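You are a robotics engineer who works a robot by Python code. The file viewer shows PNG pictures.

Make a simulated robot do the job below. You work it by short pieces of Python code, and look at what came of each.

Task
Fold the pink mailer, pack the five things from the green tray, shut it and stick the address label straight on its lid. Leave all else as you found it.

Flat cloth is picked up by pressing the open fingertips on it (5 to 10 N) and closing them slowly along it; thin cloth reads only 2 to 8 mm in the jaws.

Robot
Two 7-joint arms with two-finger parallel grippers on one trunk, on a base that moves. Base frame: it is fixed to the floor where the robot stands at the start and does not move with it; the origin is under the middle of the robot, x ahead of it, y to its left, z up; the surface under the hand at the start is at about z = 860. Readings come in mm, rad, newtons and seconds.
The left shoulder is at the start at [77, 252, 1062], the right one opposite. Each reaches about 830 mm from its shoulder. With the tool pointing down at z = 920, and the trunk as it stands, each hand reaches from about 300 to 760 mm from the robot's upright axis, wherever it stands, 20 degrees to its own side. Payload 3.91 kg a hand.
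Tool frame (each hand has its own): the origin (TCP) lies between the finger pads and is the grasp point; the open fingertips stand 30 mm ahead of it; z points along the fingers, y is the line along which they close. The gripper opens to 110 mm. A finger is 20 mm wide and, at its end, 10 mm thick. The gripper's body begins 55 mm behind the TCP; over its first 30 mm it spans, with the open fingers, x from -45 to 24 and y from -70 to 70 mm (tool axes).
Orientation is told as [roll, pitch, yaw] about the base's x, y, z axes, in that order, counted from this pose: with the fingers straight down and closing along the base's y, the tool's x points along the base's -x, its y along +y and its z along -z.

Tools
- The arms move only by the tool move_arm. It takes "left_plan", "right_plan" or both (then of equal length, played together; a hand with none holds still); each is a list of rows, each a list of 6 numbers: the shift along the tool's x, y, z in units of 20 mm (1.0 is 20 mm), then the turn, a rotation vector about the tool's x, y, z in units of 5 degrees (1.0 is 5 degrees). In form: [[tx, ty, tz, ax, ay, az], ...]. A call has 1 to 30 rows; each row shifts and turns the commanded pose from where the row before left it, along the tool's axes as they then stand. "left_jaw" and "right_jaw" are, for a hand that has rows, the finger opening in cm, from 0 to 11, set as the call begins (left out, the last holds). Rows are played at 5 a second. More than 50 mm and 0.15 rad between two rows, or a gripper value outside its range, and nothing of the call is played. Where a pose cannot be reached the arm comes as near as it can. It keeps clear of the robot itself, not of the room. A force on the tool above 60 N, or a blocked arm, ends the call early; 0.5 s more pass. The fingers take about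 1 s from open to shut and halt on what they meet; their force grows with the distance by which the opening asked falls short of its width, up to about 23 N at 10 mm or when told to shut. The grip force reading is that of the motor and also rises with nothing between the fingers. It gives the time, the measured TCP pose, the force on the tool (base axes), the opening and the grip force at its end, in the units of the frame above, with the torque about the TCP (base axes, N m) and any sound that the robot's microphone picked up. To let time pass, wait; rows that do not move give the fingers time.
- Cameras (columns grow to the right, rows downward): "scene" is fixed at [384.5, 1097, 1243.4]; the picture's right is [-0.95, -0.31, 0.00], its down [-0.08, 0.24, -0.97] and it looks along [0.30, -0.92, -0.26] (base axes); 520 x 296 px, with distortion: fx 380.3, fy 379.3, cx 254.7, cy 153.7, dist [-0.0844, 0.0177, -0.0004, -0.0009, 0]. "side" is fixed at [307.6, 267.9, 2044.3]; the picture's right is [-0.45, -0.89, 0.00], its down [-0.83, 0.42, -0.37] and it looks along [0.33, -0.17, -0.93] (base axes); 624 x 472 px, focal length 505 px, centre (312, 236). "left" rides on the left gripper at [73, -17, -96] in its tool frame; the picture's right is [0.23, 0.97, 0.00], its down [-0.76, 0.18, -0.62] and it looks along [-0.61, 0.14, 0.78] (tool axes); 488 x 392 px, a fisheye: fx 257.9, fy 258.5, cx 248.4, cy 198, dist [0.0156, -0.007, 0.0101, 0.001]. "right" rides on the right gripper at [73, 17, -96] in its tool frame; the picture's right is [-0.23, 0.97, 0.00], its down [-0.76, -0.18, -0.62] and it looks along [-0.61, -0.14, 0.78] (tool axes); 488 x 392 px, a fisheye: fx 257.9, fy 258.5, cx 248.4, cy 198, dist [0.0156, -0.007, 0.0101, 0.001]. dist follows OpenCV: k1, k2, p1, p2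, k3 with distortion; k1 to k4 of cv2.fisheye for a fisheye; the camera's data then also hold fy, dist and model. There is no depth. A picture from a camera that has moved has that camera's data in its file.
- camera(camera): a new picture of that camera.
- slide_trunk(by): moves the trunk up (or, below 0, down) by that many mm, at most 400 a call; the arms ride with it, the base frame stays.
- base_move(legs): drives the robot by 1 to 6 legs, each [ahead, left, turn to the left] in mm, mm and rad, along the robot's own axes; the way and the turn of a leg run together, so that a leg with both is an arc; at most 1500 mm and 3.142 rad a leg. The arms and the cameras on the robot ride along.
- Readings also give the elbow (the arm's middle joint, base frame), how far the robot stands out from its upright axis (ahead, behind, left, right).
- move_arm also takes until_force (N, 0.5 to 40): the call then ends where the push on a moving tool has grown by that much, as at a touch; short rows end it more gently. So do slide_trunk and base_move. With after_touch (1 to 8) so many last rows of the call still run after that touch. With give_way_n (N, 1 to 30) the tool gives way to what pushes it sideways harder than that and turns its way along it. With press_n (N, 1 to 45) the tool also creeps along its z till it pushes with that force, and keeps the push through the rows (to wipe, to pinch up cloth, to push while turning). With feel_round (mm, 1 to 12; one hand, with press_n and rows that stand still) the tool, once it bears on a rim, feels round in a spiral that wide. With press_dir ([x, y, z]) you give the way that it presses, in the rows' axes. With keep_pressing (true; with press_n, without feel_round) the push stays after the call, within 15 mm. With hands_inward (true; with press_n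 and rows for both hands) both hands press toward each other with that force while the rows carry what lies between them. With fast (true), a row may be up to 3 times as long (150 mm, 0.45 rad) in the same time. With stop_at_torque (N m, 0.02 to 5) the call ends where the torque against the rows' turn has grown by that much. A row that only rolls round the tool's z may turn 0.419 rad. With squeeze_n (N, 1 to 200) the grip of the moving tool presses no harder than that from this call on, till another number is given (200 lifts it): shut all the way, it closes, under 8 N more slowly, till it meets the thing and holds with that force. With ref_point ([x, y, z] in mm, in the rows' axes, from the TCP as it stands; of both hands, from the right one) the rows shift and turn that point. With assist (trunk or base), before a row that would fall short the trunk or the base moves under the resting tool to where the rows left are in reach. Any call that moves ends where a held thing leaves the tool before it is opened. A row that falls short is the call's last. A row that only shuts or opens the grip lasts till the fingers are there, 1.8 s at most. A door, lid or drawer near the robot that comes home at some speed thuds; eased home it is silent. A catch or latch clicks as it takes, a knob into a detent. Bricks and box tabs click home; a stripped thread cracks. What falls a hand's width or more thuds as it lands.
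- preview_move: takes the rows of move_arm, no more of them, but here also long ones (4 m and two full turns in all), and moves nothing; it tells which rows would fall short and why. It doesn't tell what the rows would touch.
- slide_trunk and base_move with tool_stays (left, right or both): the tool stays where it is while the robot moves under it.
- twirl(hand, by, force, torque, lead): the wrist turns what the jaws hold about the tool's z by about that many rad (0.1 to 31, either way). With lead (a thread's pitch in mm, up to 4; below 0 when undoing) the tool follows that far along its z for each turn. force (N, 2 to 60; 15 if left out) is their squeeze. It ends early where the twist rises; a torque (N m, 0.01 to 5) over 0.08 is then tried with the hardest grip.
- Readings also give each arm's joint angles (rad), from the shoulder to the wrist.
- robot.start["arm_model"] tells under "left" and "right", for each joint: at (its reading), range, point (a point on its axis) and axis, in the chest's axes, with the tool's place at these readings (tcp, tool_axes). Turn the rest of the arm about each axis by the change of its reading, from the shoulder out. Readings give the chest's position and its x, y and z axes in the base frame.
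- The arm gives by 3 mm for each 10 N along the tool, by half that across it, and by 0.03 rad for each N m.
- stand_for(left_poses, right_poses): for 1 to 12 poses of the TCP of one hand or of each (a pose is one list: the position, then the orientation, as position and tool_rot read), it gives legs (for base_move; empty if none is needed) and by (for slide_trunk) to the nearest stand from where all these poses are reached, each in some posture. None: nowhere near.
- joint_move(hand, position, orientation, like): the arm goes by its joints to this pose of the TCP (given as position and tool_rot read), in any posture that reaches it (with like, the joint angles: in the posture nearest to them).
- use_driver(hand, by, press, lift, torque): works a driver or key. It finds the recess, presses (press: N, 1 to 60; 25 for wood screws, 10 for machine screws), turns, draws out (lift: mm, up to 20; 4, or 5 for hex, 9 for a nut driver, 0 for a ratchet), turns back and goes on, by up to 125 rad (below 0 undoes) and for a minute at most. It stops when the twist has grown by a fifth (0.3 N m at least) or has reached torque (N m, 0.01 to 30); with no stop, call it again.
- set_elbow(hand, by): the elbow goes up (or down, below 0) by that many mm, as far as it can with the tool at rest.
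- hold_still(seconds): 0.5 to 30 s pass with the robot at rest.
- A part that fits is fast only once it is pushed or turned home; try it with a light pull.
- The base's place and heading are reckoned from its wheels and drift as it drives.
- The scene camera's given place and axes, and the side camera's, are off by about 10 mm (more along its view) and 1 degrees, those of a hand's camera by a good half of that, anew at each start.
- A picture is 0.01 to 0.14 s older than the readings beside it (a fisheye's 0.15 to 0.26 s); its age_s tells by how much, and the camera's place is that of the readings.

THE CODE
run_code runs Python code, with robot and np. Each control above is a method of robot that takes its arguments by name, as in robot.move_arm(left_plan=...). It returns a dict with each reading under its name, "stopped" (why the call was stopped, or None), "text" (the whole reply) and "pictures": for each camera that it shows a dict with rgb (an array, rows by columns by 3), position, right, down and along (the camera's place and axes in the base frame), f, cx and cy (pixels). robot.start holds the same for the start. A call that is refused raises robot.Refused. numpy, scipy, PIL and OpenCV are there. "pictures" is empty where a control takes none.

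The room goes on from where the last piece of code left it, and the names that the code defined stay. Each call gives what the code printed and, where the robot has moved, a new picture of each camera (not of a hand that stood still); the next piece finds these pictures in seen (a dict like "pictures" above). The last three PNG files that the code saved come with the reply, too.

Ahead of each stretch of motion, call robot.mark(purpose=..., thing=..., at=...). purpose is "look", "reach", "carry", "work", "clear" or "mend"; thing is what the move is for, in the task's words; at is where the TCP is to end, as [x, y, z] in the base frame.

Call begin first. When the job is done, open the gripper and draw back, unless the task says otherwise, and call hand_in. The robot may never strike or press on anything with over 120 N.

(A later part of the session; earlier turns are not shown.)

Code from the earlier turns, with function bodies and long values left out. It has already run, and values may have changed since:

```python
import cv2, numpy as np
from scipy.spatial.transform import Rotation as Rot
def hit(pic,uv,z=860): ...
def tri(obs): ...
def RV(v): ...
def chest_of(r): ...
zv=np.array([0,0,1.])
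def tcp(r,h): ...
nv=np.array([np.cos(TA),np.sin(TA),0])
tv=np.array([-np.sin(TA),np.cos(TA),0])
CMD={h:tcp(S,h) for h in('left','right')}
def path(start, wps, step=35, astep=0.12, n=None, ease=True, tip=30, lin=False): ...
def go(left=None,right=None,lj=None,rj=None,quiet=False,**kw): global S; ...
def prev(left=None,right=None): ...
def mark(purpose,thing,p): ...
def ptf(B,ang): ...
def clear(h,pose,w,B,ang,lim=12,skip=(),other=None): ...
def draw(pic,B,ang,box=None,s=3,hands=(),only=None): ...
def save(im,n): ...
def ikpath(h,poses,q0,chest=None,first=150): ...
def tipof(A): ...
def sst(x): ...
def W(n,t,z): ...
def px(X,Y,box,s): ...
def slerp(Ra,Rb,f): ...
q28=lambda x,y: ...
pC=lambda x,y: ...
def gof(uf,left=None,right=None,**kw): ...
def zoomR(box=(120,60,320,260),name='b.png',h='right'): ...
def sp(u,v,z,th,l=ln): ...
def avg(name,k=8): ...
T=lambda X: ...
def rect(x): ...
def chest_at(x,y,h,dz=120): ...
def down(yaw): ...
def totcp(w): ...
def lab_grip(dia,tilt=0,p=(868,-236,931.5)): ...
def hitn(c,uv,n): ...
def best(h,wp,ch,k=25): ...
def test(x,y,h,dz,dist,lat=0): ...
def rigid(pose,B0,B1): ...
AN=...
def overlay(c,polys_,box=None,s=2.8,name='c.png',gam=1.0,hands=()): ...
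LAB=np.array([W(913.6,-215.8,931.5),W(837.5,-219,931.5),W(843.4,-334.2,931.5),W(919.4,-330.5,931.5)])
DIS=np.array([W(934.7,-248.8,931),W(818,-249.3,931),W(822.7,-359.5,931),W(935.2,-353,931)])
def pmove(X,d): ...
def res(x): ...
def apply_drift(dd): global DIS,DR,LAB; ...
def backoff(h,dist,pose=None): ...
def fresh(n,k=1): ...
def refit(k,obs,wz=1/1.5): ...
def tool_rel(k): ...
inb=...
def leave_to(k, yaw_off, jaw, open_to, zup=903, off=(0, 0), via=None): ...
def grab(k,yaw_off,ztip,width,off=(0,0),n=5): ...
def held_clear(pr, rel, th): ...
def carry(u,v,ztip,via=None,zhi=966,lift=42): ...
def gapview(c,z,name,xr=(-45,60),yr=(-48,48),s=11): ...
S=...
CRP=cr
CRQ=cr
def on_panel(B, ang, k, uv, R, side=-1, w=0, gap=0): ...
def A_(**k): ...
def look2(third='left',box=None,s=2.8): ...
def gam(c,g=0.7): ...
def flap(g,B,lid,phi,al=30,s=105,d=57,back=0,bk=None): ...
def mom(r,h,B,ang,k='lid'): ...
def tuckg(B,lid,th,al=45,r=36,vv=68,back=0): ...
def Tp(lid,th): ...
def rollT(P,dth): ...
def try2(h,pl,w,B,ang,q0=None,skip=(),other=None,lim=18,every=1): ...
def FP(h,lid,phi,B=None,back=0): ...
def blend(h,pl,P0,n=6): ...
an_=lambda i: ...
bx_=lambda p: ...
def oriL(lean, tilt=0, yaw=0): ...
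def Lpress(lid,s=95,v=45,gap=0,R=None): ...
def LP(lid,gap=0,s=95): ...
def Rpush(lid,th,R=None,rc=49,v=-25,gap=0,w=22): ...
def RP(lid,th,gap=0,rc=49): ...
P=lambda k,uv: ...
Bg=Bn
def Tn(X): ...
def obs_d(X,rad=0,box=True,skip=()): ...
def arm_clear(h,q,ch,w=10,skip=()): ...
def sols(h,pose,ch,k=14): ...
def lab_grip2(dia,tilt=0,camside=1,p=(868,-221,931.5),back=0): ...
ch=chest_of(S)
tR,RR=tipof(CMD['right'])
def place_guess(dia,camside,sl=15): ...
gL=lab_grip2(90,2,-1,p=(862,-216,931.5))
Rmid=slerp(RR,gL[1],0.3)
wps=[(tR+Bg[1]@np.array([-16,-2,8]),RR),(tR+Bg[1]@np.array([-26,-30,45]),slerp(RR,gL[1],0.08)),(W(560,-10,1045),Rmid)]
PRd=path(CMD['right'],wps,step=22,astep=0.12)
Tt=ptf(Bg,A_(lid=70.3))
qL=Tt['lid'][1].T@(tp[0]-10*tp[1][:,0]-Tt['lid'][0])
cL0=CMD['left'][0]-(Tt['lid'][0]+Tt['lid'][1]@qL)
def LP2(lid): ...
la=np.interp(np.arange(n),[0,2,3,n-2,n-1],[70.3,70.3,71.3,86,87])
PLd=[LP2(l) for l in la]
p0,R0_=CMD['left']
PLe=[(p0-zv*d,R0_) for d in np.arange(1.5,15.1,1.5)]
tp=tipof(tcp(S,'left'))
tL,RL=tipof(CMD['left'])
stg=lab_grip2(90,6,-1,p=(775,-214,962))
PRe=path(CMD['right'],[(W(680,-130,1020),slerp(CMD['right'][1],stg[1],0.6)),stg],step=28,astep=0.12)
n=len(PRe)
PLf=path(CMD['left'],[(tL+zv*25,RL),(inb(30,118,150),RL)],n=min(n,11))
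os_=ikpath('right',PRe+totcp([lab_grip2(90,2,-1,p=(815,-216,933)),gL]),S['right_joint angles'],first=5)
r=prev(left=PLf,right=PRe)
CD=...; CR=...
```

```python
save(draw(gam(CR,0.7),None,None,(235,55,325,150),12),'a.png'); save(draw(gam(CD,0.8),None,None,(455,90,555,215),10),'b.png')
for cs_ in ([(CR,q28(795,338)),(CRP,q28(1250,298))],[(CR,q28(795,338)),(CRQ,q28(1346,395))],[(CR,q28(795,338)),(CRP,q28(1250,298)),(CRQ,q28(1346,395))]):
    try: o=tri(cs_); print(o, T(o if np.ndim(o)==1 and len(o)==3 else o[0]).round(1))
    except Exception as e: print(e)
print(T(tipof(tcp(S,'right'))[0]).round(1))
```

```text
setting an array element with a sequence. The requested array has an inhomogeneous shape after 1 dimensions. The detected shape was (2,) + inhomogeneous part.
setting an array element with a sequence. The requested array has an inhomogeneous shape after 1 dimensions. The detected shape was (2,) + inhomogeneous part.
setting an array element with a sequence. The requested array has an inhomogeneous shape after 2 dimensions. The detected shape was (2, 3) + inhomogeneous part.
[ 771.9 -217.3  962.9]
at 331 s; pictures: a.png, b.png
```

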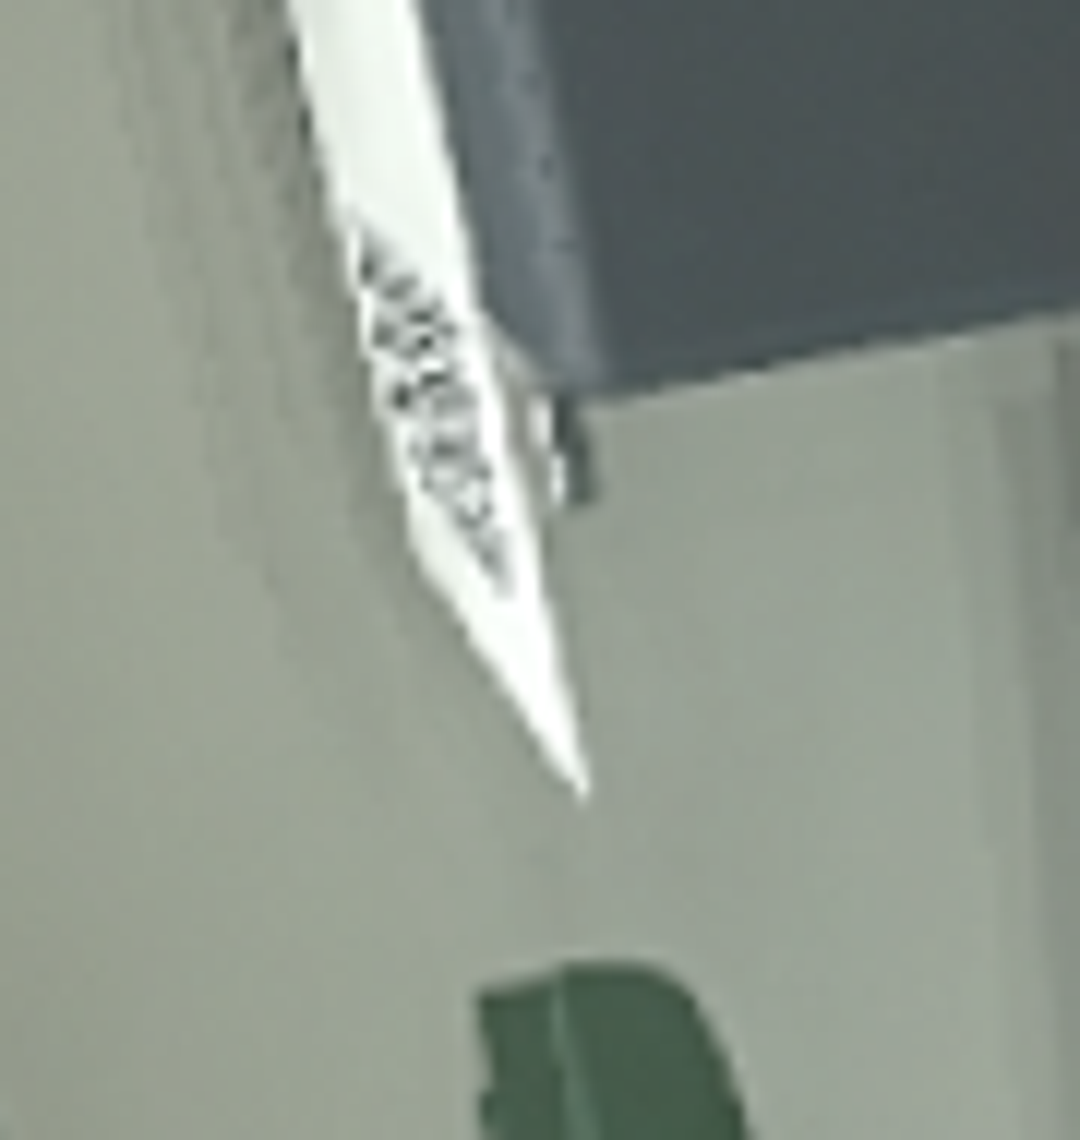

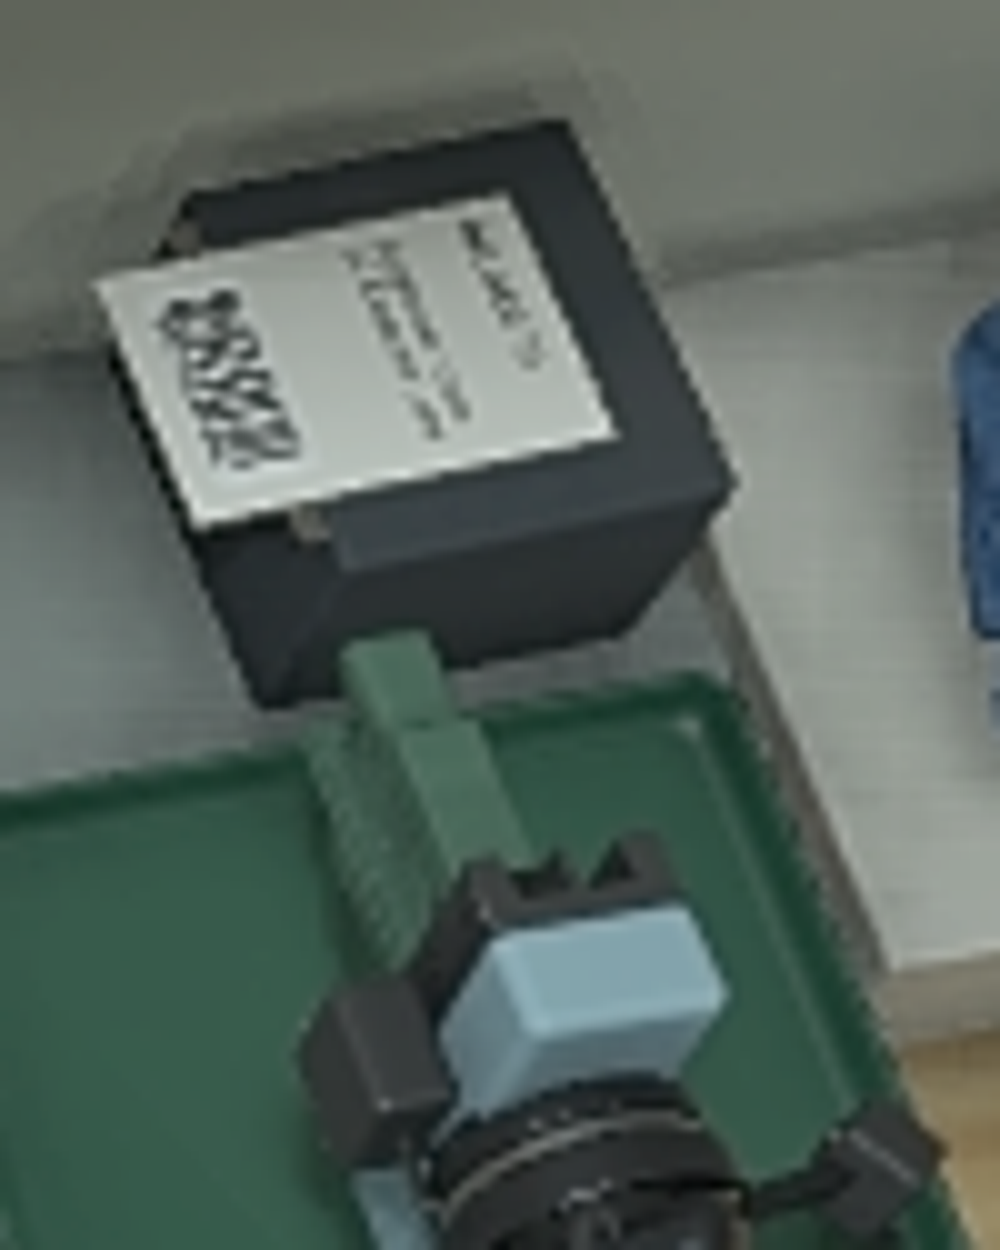

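```python
bA=(235,55,325,150); bB=(455,90,555,215)
nl=[(CR,px(586,800,bA,12)),(CRP,q28(1250,298)),(CRQ,q28(1346,395)),(CD,px(196,529,bB,10))]
for ii in ([0,1],[0,2],[0,3],[0,1,2],[0,1,2,3]):
    X,e=tri([nl[i] for i in ii]); print(ii,T(X).round(1),[x.tolist() for x in e])
X,e=tri([(CR,px(415,550,bA,12)),(CD,px(94,281,bB,10))]); print('FL',T(X).round(1),e)
for nm,q in(('NL',(196,529)),('FL',(94,281)),('FR',(505,194)),('NR',(622,436)),('plate',(298,542))): print(nm,T(hit(CD,px(*q,bB,10),932.5)).round(1))
X,e=tri([(CR,px(562,508,bA,12)),(CRP,q28(1172,435)),(CRQ,q28(1232,555))]); print('plate',T(X).round(1),e)
p,R=tcp(S,'right')
for nm,c,q in(('upper tip +t',(-10,-21,30),(345,648)),('upper tip -t',(10,-21,30),(424,630))):
    X=p+R@np.array(c,float); print(nm,T(X).round(1),T(hit(CD,px(*q,bB,10),X[2])).round(1))
```

```text
[0, 1] [ 841.3 -205.8  934.1] [[-0.7, -0.5], [-0.9, -1.4]]
[0, 2] [ 840.3 -206.1  934.3] [[-0.7, -0.3], [-1.0, -1.5]]
[0, 3] [ 837.7 -206.1  933.8] [[0.6, 0.5], [0.2, -0.2]]
[0, 1, 2] [ 840.9 -206.1  934.4] [[-0.9, -0.6], [-1.3, -0.5], [0.3, -1.5]]
[0, 1, 2, 3] [ 839.3 -205.9  934.7] [[-0.8, 0.3], [-3.8, -0.6], [-2.2, -1.2], [-0.0, -0.9]]
FL [ 914.5 -202.9  934.3] [array([0.5, 0.4]), array([ 0.2, -0.2])]
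NL [ 838.  -206.2  932.5]
FL [ 915.1 -203.1  932.5]
FR [ 921.3 -318.   932.5]
NR [ 844.4 -323.1  932.5]
plate [ 829.4 -230.7  932.5]
plate [ 829.3 -230.3  933.5] [array([ 0., -0.]), array([-1.5,  0.6]), array([ 1.9, -0.6])]
upper tip +t [ 773.9 -207.2  983.7] [ 771.1 -205.9  983.7]
upper tip -t [ 773.8 -227.2  983.9] [ 772.3 -226.2  983.9]
at 331 s; pictures: none, as the robot has not moved
```

```python
LAB2=[W(916,-203,934),W(840,-206,934),W(846,-322.5,934),W(922,-318.5,934)]
eR=tcp(S,'right')[0]-CMD['right'][0]; ErR=tcp(S,'right')[1]@CMD['right'][1].T; print(T(eR).round(1),Rot.from_matrix(ErR).as_rotvec(degrees=True).round(2))
gL=lab_grip2(92.5,1.5,-1,p=(858.5,-214,934))
def comp_err(wp,f=0.7): return (wp[0]-f*eR,RV(-f*Rot.from_matrix(ErR).as_rotvec())@wp[1])
pre=(gL[0]-33*gL[1][:,2],gL[1])
PRf=path(CMD['right'],[comp_err((gL[0]-52*gL[1][:,2]+zv*4,gL[1])),comp_err(pre)],step=12)
os_=ikpath('right',PRf+totcp([gL]),S['right_joint angles'],first=3)
for i in (len(PRf)-1,len(PRf)): print(i,os_[i][0].round(1),T(os_[i][3]).round(),arm_clear('right',os_[i][0],chest_of(S),22))
mark('reach','address label',totcp([gL])[0][0])
go(right=PRf); print(T(np.array(S['right_elbow'])).round(),arm_clear('right',np.array(S['right_joint angles']),chest_of(S),22))
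print('tip',T(tipof(tcp(S,'right'))[0]).round(1),(np.c_[nv,tv,zv].T@tcp(S,'right')[1]).round(3))
CR2=fresh('right',3); CD=fresh('side',6); CS=fresh('scene',6)
overlay(CR2,[np.array(LAB2)],None,2.8,'c.png',0.8); overlay(CD,[np.array(LAB2)],bB,10,'b.png',0.8); save(draw(gam(CS),None,None,(255,110,375,170),11),'a.png')
```

```text
[-3.2 -3.   0.6] [-0.54 -0.51 -0.51]
7 [ 1.5  1.  -1.3  1.5 -0.5 -0.7  0.3] [ 363. -400. 1008.] [(9, 'tray', 'wristj'), (14, 'tray', 'body'), (27, 'tray', 'fore')]
8 [ 1.5  0.9 -1.2  1.3 -0.5 -0.6  0.3] [ 378. -378. 1000.] [(7, 'tray', 'wristj'), (13, 'tray', 'body'), (23, 'tray', 'fore')]
right off plan [-2.7 -2.5  1.7] 0.78
t 333.2 stopped None
  right [ 717.5 -405.7  937.2] [-88.3   0.1  78. ] F [-0.1, 0.1, 0.5] T [0.0, 0.02, 0.02] w 21.9 g 0.1 q [ 2.11  0.98 -2.13  1.51 -0.43 -0.85  0.7 ]
  > right joints allow a turn about the tool's z of: [5.934, -3.84]
  > stops so far: 1
[ 392. -389. 1097.] [(14, 'tray', 'wristj'), (16, 'tray', 'body'), (30, 'tray', 'wrist')]
tip [ 825.1 -216.1  936.3] [[ 0.039 -0.03   0.999]
 [-0.999 -0.003  0.039]
 [ 0.002 -1.    -0.03 ]]
at 333 s; pictures: scene, right, side, c.png, b.png, a.png
```

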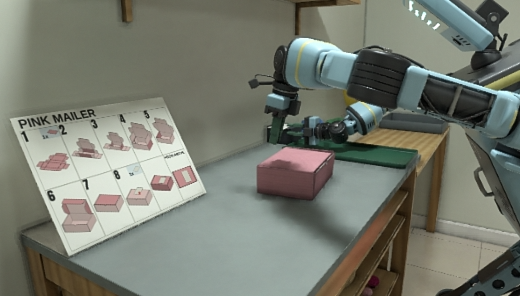

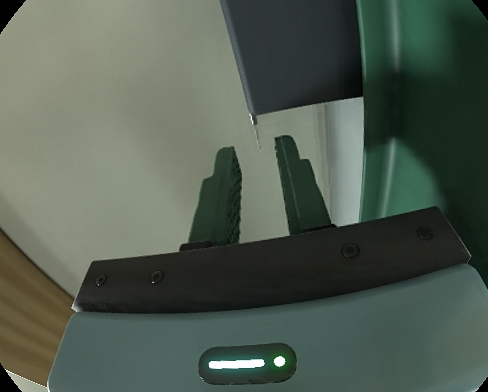

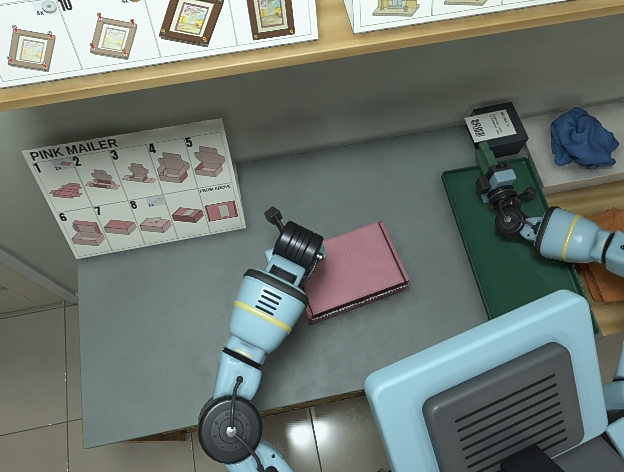

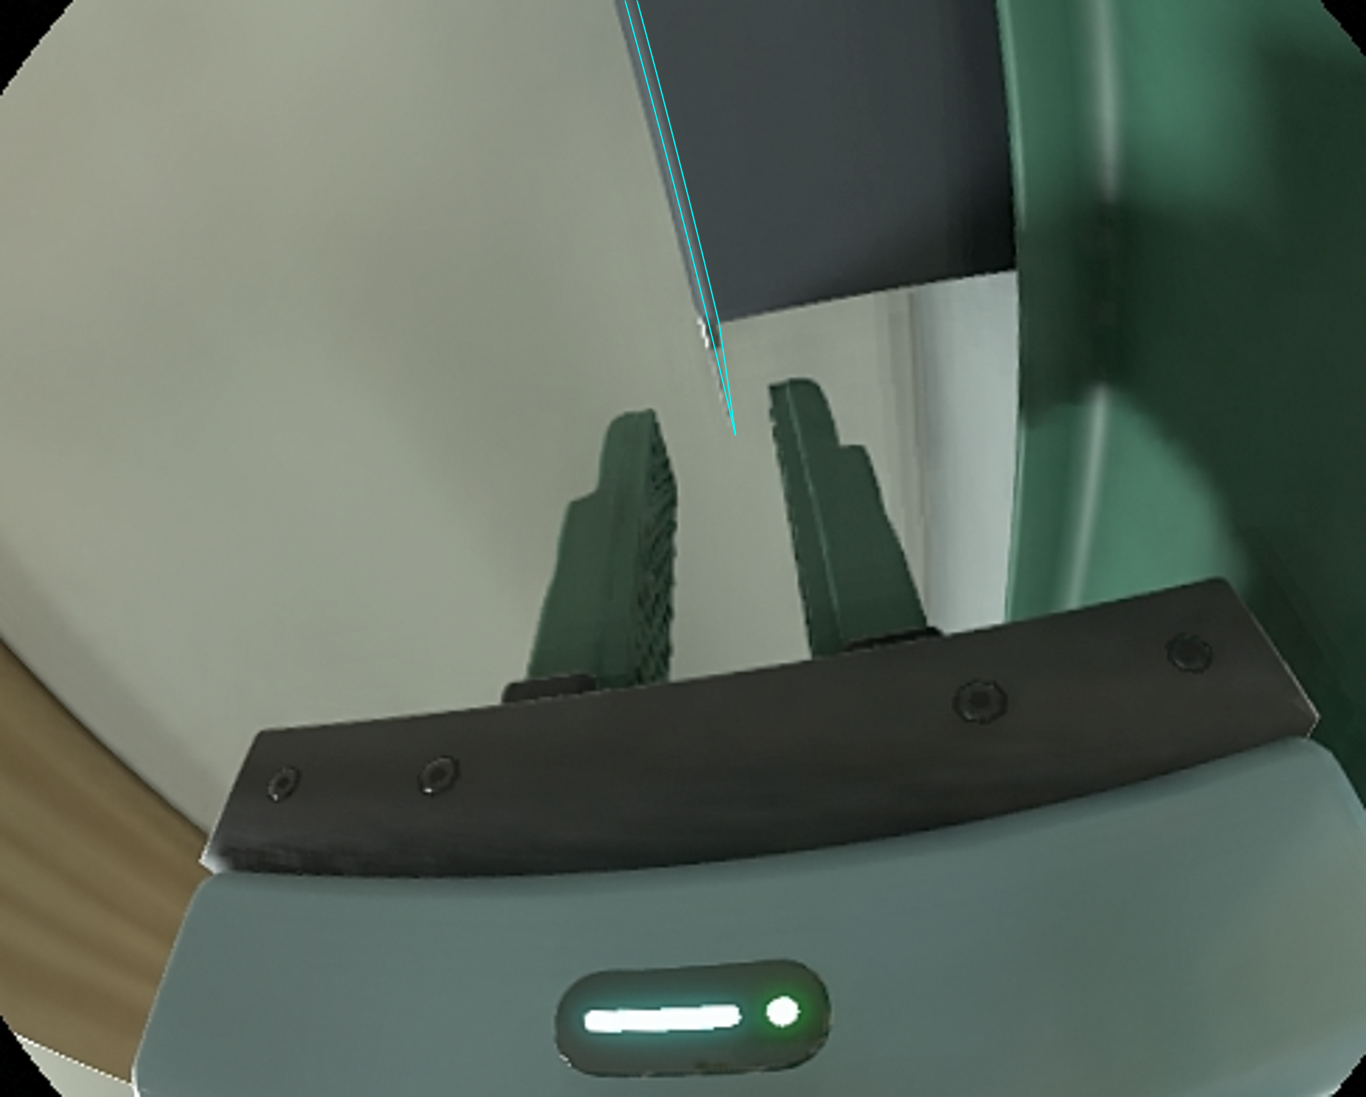

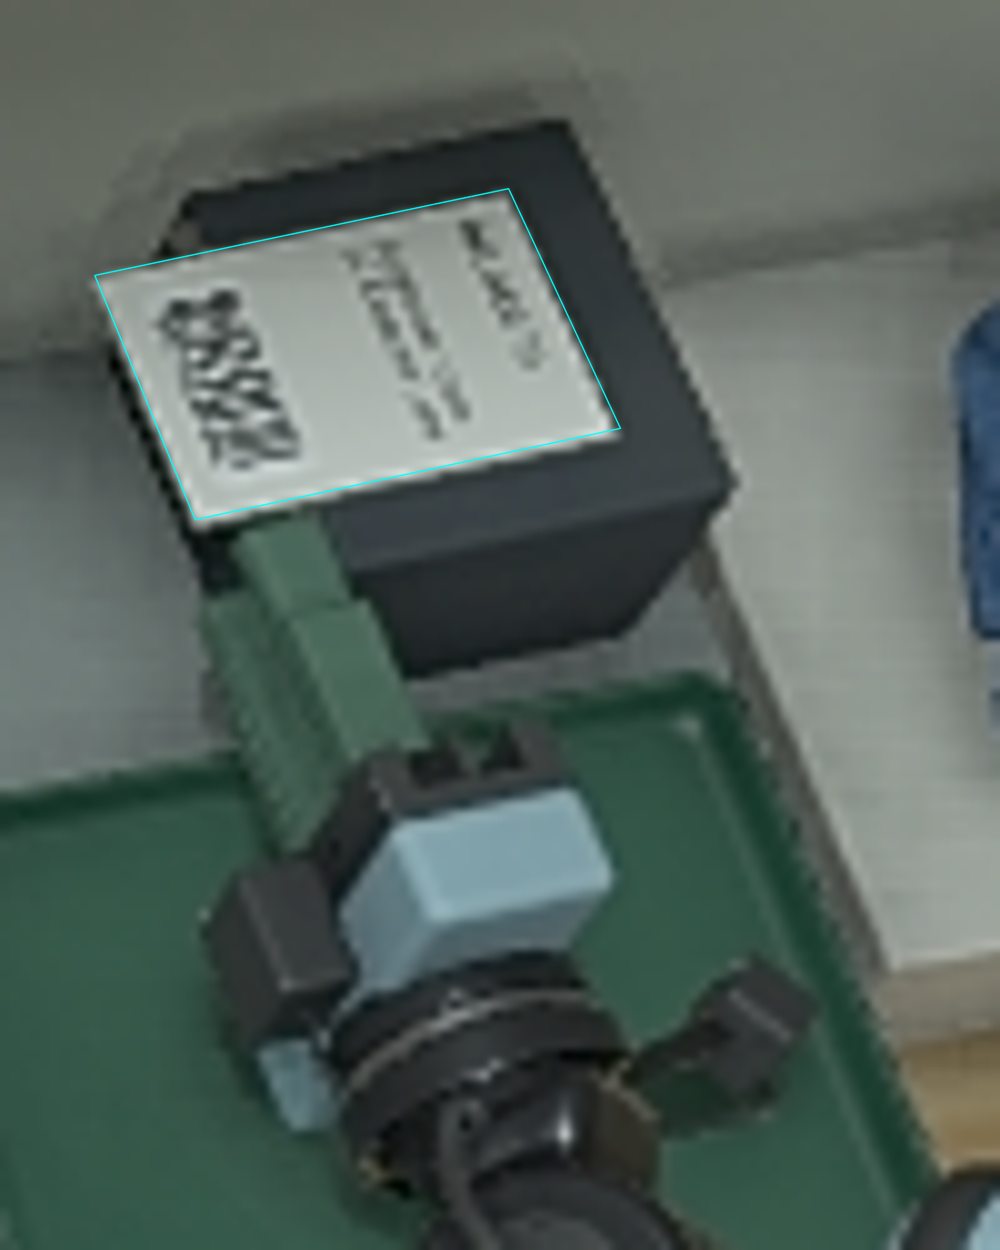

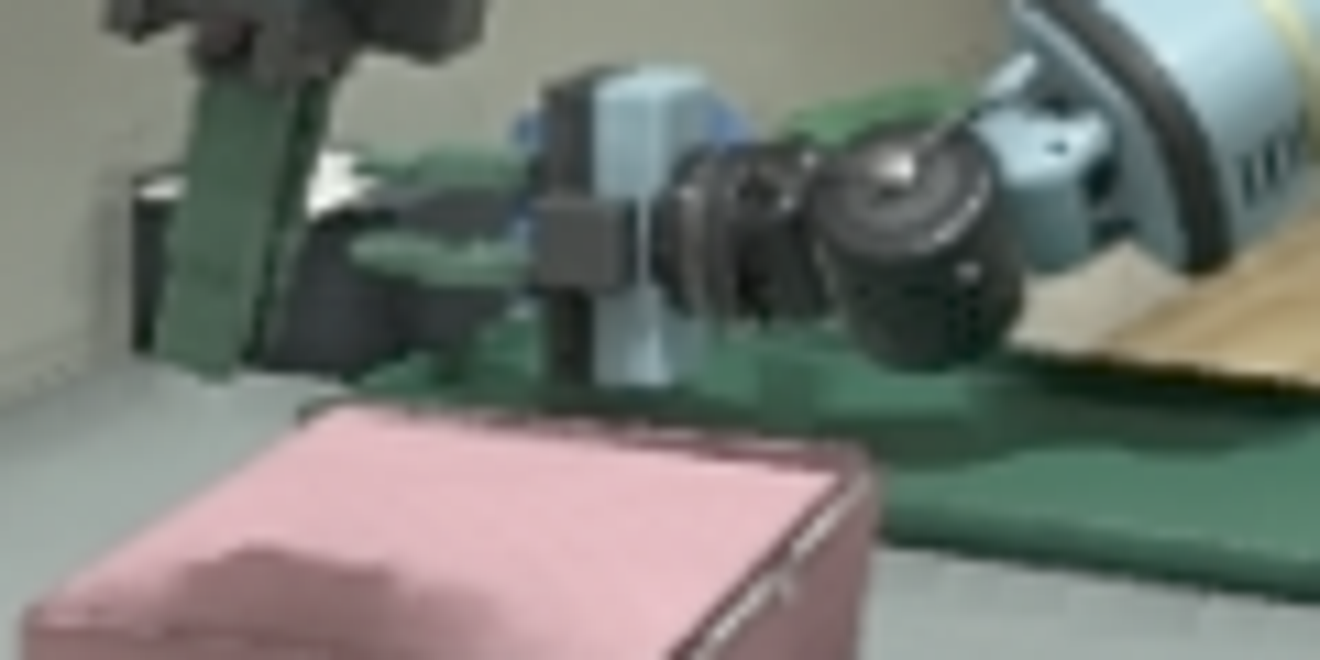

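```python
eR=tcp(S,'right')[0]-CMD['right'][0]
tgt=W(858.5,-214.3,934.8)-eR
PRg=path(CMD['right'],[(tgt,CMD['right'][1])],n=6)
mark('reach','address label',totcp([gL])[0][0])
go(right=PRg,rj=14,quiet=True)
print('tip',T(tipof(tcp(S,'right'))[0]).round(1),S['right_contact_force'],S['stopped'])
CR3=fresh('right',3); save(draw(gam(CR3,0.7),None,None,(190,90,330,230),8),'a.png')
if not S['stopped'] and np.linalg.norm(S['right_contact_force'])<3:
    go(right=[CMD['right']]*3,rj=0,squeeze_n=200)
    CR4=fresh('right',3); CD=fresh('side',6)
    save(draw(gam(CR4,0.7),None,None,(190,90,330,230),8),'c.png'); overlay(CD,[np.array(LAB2)],bB,10,'b.png',0.8)
```

```text
tip [ 859.1 -214.5  934.5] [-0.6, 0.4, -0.9] None
right off plan [-1.8 -2.7  2.1] 1.02
t 335.7 stopped None
  right [ 751.1 -412.9  936.2] [-88.9  -0.1  78. ] F [0.5, -1.0, 2.9] T [-0.09, -0.11, -0.03] w 0.2 g 22.7 q [ 2.07  0.9  -2.09  1.33 -0.46 -0.77  0.76]
  > right joints allow a turn about the tool's z of: [6.283, -4.014]
  > stops so far: 1
at 336 s; pictures: scene, right, side, a.png, c.png, b.png
```

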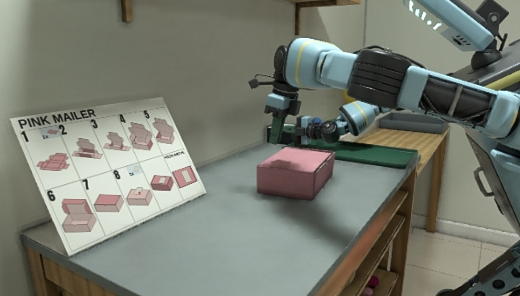

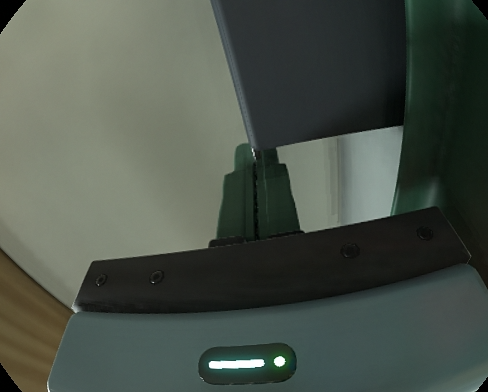

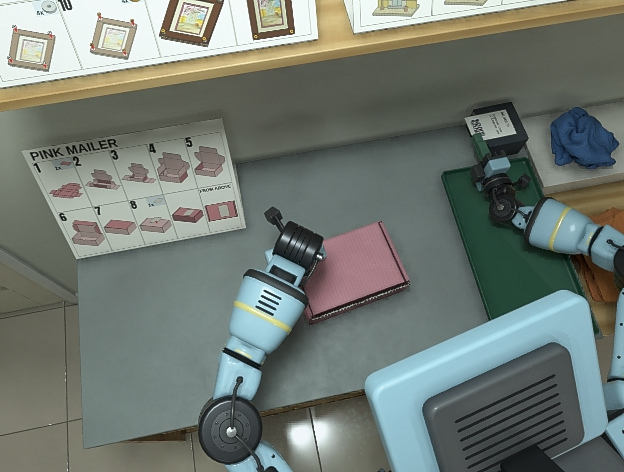

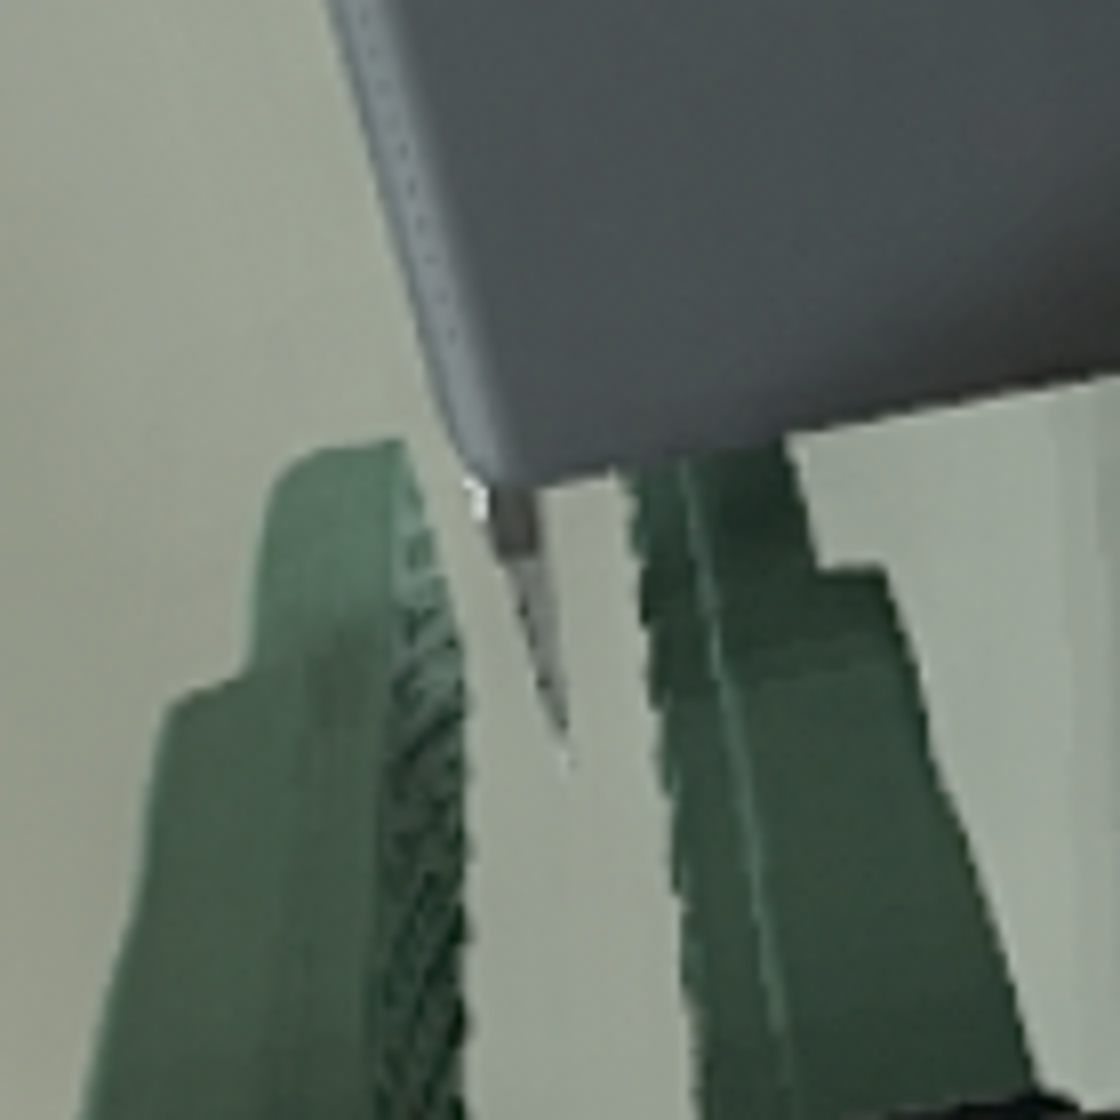

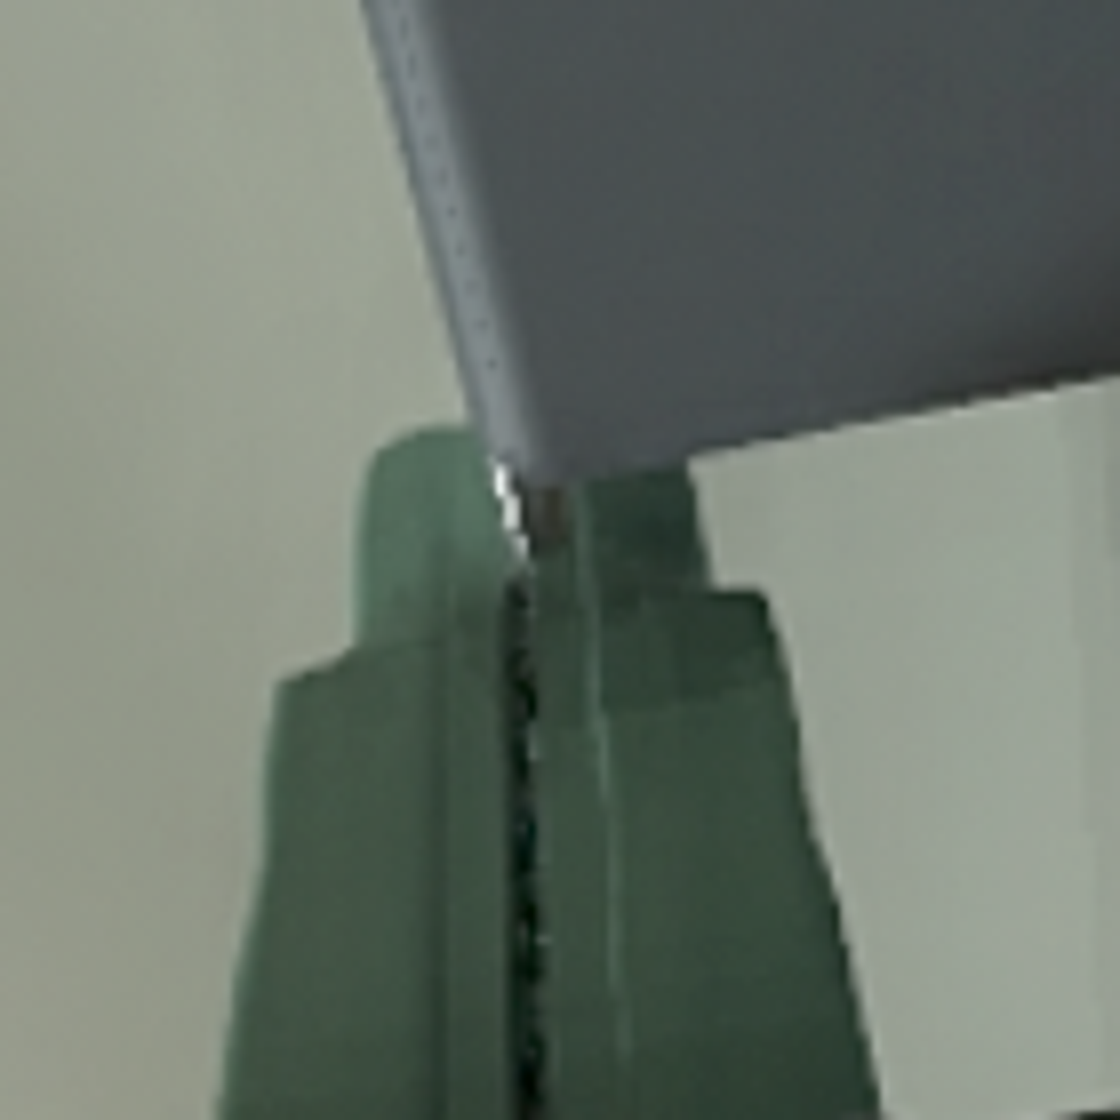

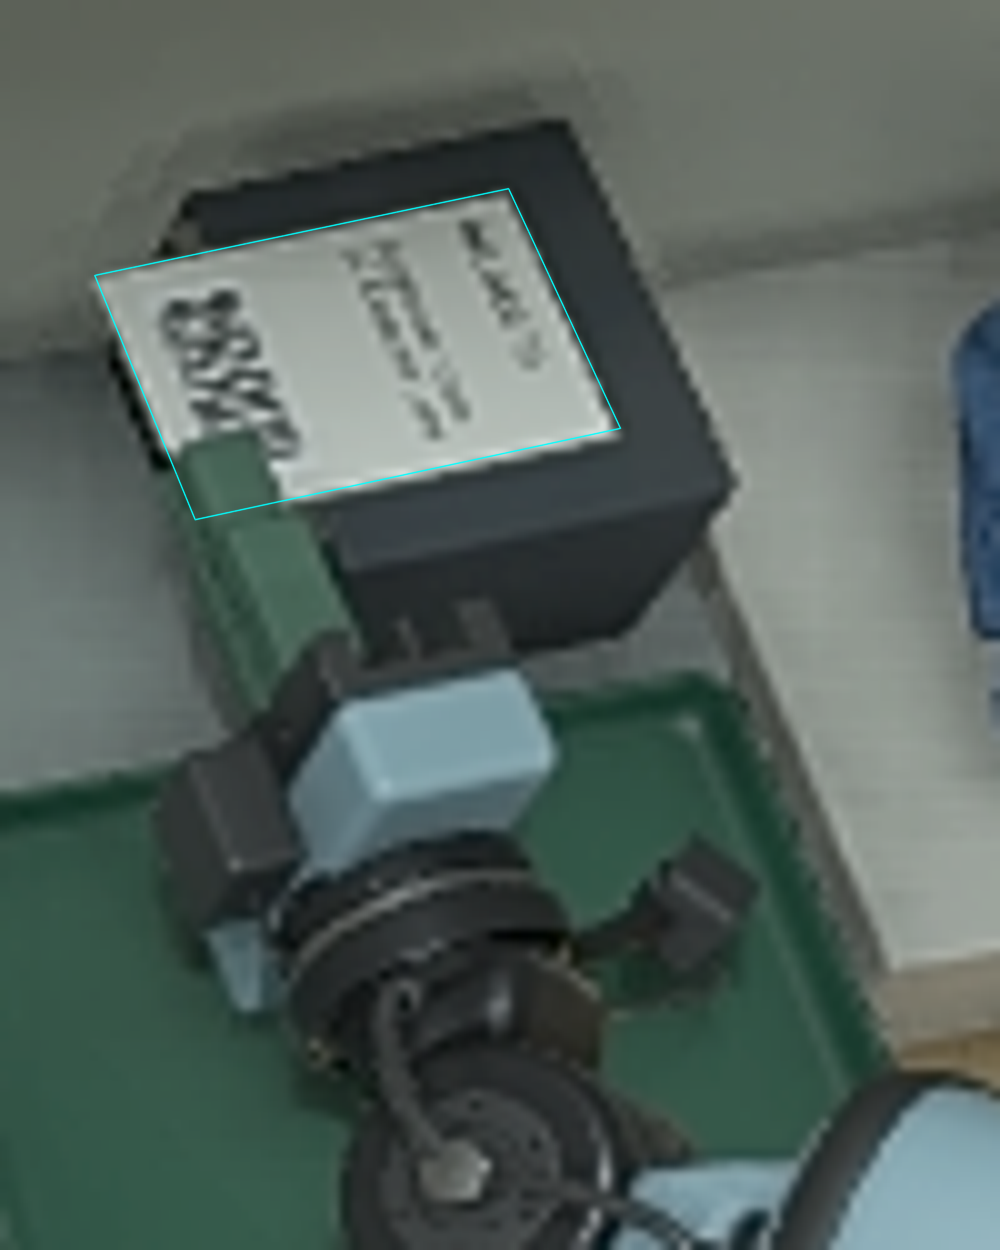

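```python
p,R=tcp(S,'right')
LABc=[W(915.5,-203,934.5),W(839.3,-206,934.5),W(845.2,-322.7,934.5),W(921.5,-318.5,934.5)]
relL=np.array([R.T@(X-p) for X in LABc]); print(relL.round(1))
t0,R_=tipof(CMD['right']); out=-R_[:,0]; out[2]=0
PRh=path(CMD['right'],[(t0+out*8+zv*3,R_),(t0+out*32+zv*18,R_)],n=8)
mark('carry','address label',inb(-45,-70,112))
gof(9,right=PRh); print(S['text'][-200:])
def labnow(): 
    p,R=tcp(S,'right'); return p+relL@R.T
CR4=fresh('right',3); CD=fresh('side',6); CS=fresh('scene',6)
overlay(CR4,[labnow()],None,2.8,'c.png',0.8); overlay(CD,[labnow()],(440,90,540,215),10,'b.png',0.8); overlay(CS,[labnow()],(250,105,370,165),11,'a.png',0.8)
```

```text
[[ -9.7   0.   86.5]
 [ -9.6   1.5  10.3]
 [107.2   1.3  11.6]
 [106.   -0.3  88. ]]
right off plan [ -1.1 -31.  -15.8] 1.28
t 337.0 stopped stopped in row 4 (right hand): the force on the tool changed by as much as was asked; the commanded pose now lies on the row's line, as far along as the tool got
  right [ 751.2 -409.1  936.3] [-89.    0.2  77.9] F [0.5, -0.4, 1.7] T [-0.07, -0.08, 0.06] w 0.2 g 23.0 q [ 2.09  0.89 -2.12  1.33 -0.45 -0.78  0.77]
  > right joints allow a turn about the tool's z of: [6.283, -4.014]
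  > stops so far: 1
  > stopped in row 4 (right hand): the force on the tool changed by as much as was asked; the commanded pose now lies on the row's line, as far along as the tool got
4905, 0.0071, 0.8714]]
stops so far: 1
stopped in row 4 (right hand): the force on the tool changed by as much as was asked; the commanded pose now lies on the row's line, as far along as the tool got
at 337 s; pictures: scene, right, side, c.png, b.png, a.png
```

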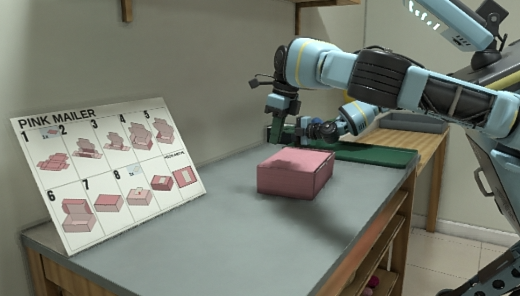

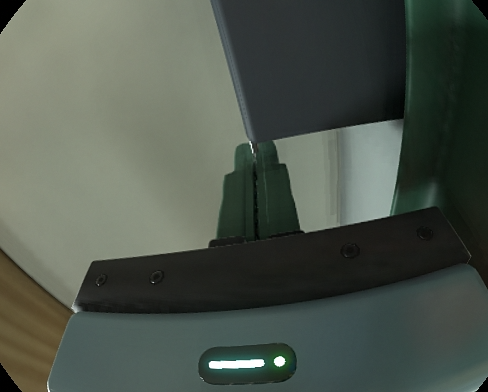

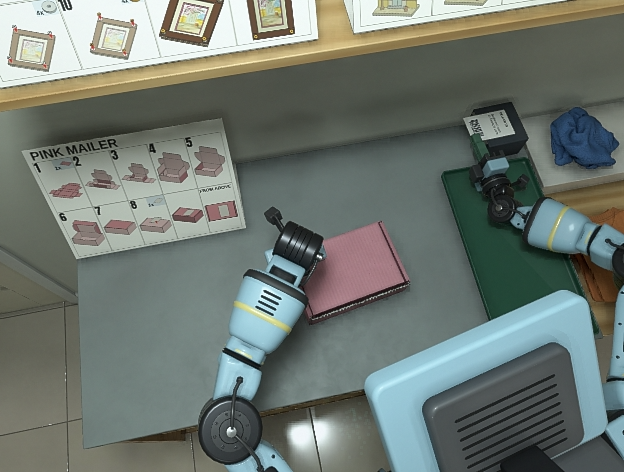

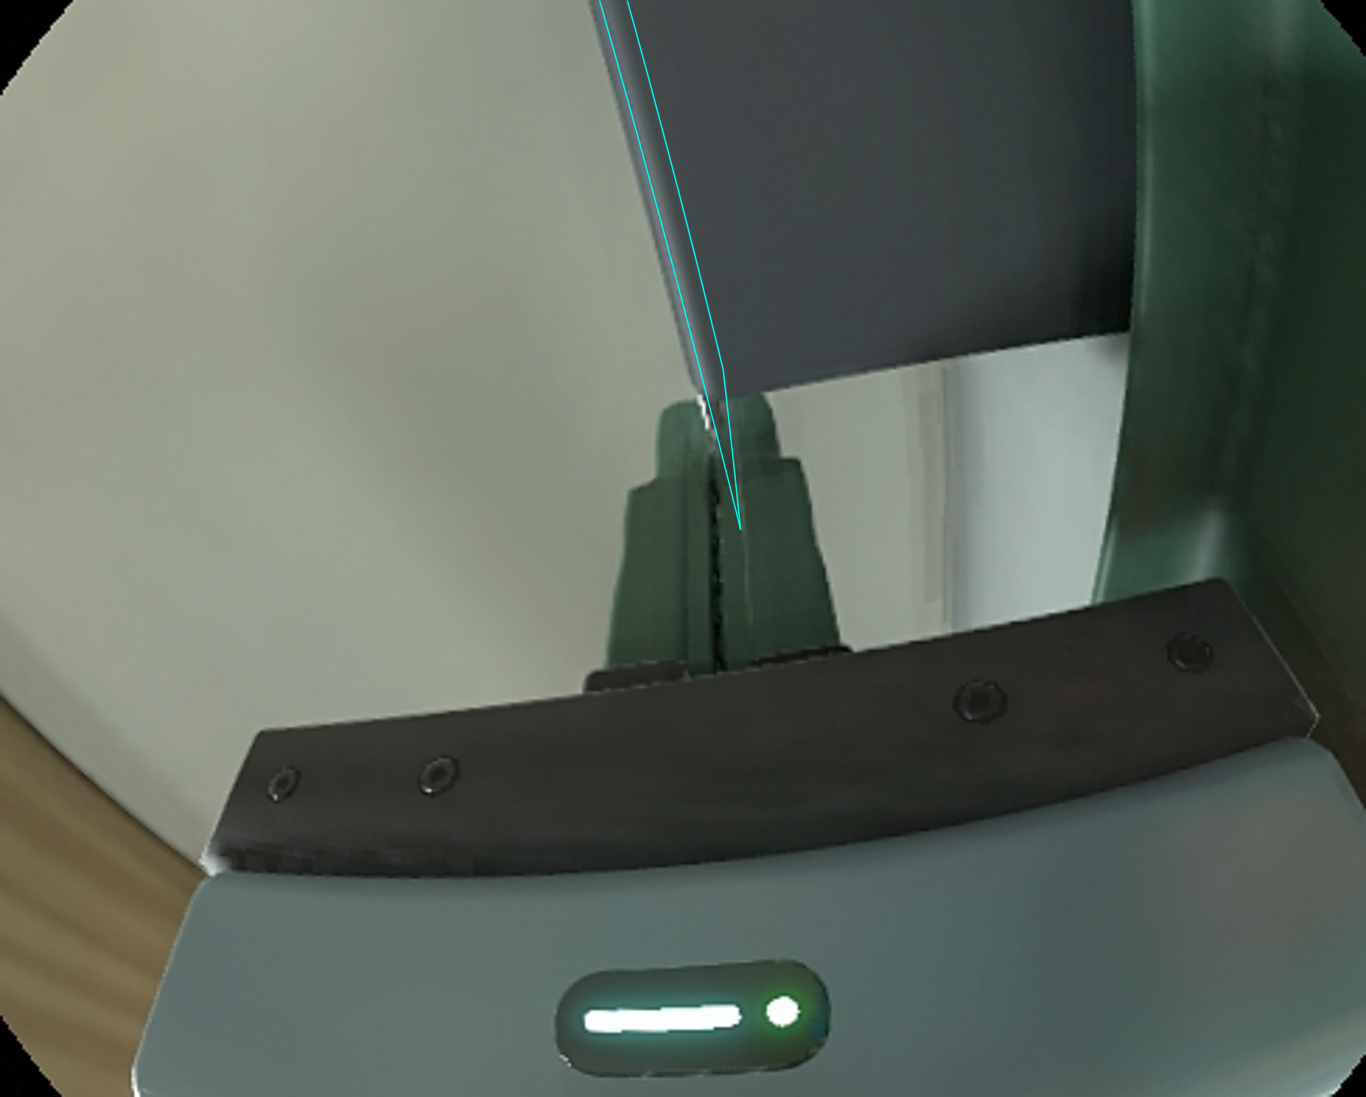

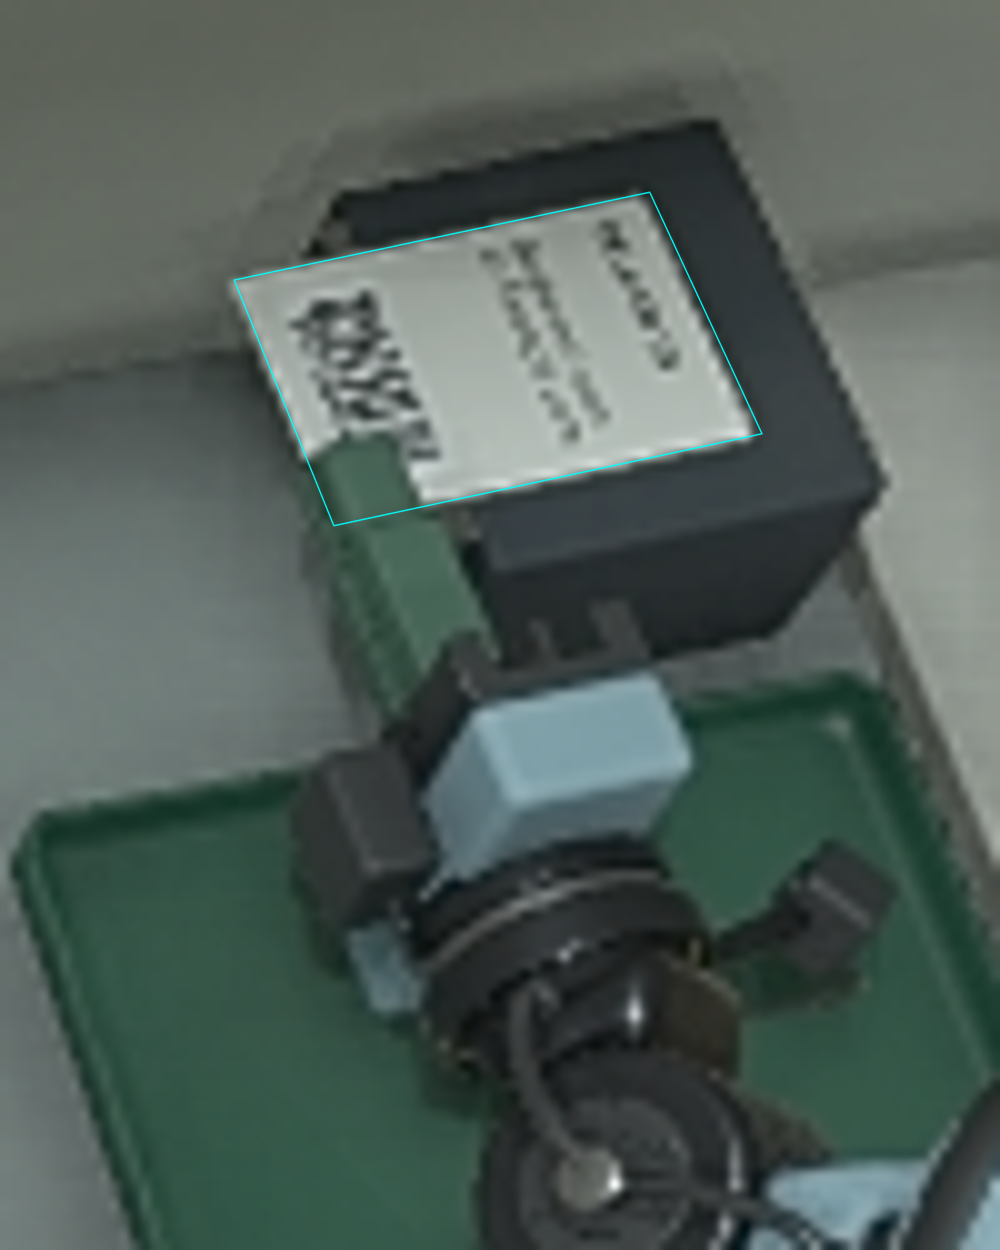

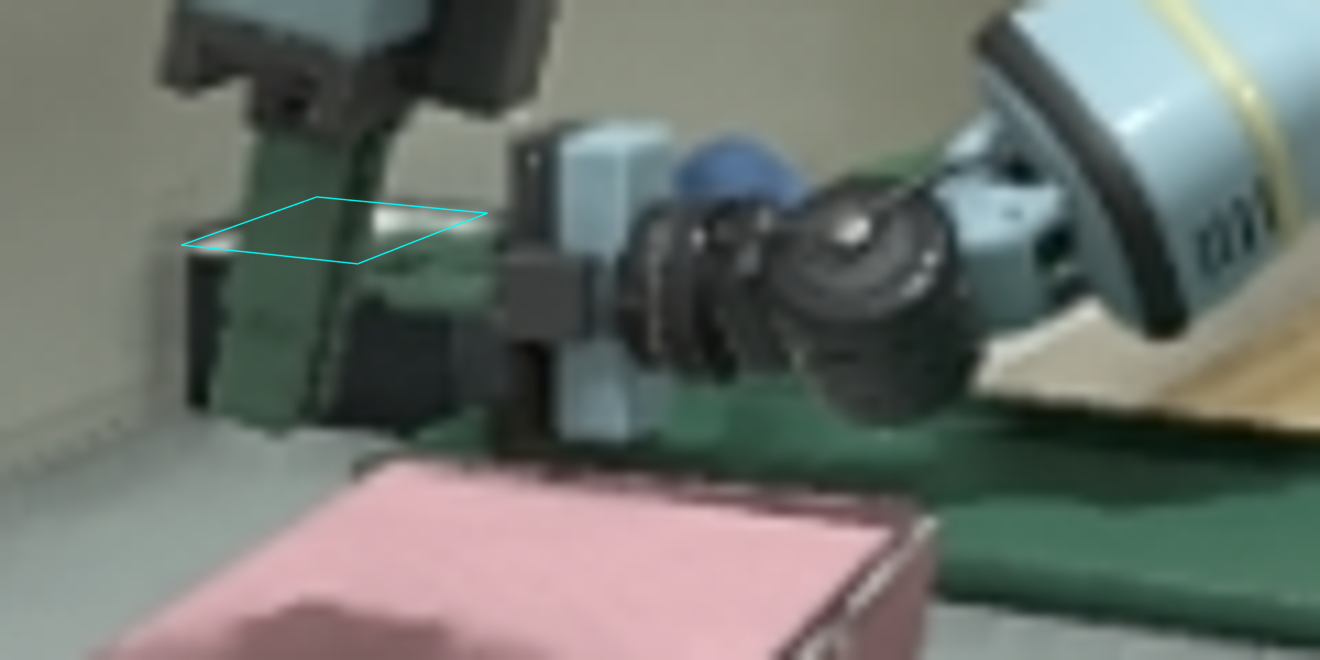

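```python
t0,R_=tipof(CMD['right'])
PRh=path(CMD['right'],[(t0+out*8+zv*5,R_),(t0+out*26+zv*20,R_)],n=7)
gof(12,right=PRh); print(S['text'][-200:])
CR4=fresh('right',3); CD=fresh('side',6); CS=fresh('scene',6)
overlay(CR4,[labnow()],None,2.8,'c.png',0.8); overlay(CD,[labnow()],(440,90,540,215),10,'b.png',0.8); overlay(CS,[labnow()],(250,105,370,165),11,'a.png',0.8)
```

```text
right off plan [ 0.1 -1.8 -2.3] 0.21
t 339.0 stopped None
  right [ 756.  -385.4  954. ] [-88.8   0.1  77.9] F [0.3, -0.3, 0.2] T [0.02, 0.01, 0.0] w 0.2 g 23.5 q [ 2.12  0.87 -2.1   1.38 -0.36 -0.81  0.68]
  > right joints allow a turn about the tool's z of: [5.934, -3.84]
  > stops so far: 1
, 37.5, 0.01]
stands out: [779.0, 301.0, 407.0, 564.0]
chest position: [54.3, 38.6, 1114.7]
chest axes: [[0.8712, 0.0123, -0.4907], [-0.0141, 0.9999, 0.0001], [0.4907, 0.0068, 0.8713]]
stops so far: 1
at 339 s; pictures: scene, right, side, c.png, b.png, a.png
```

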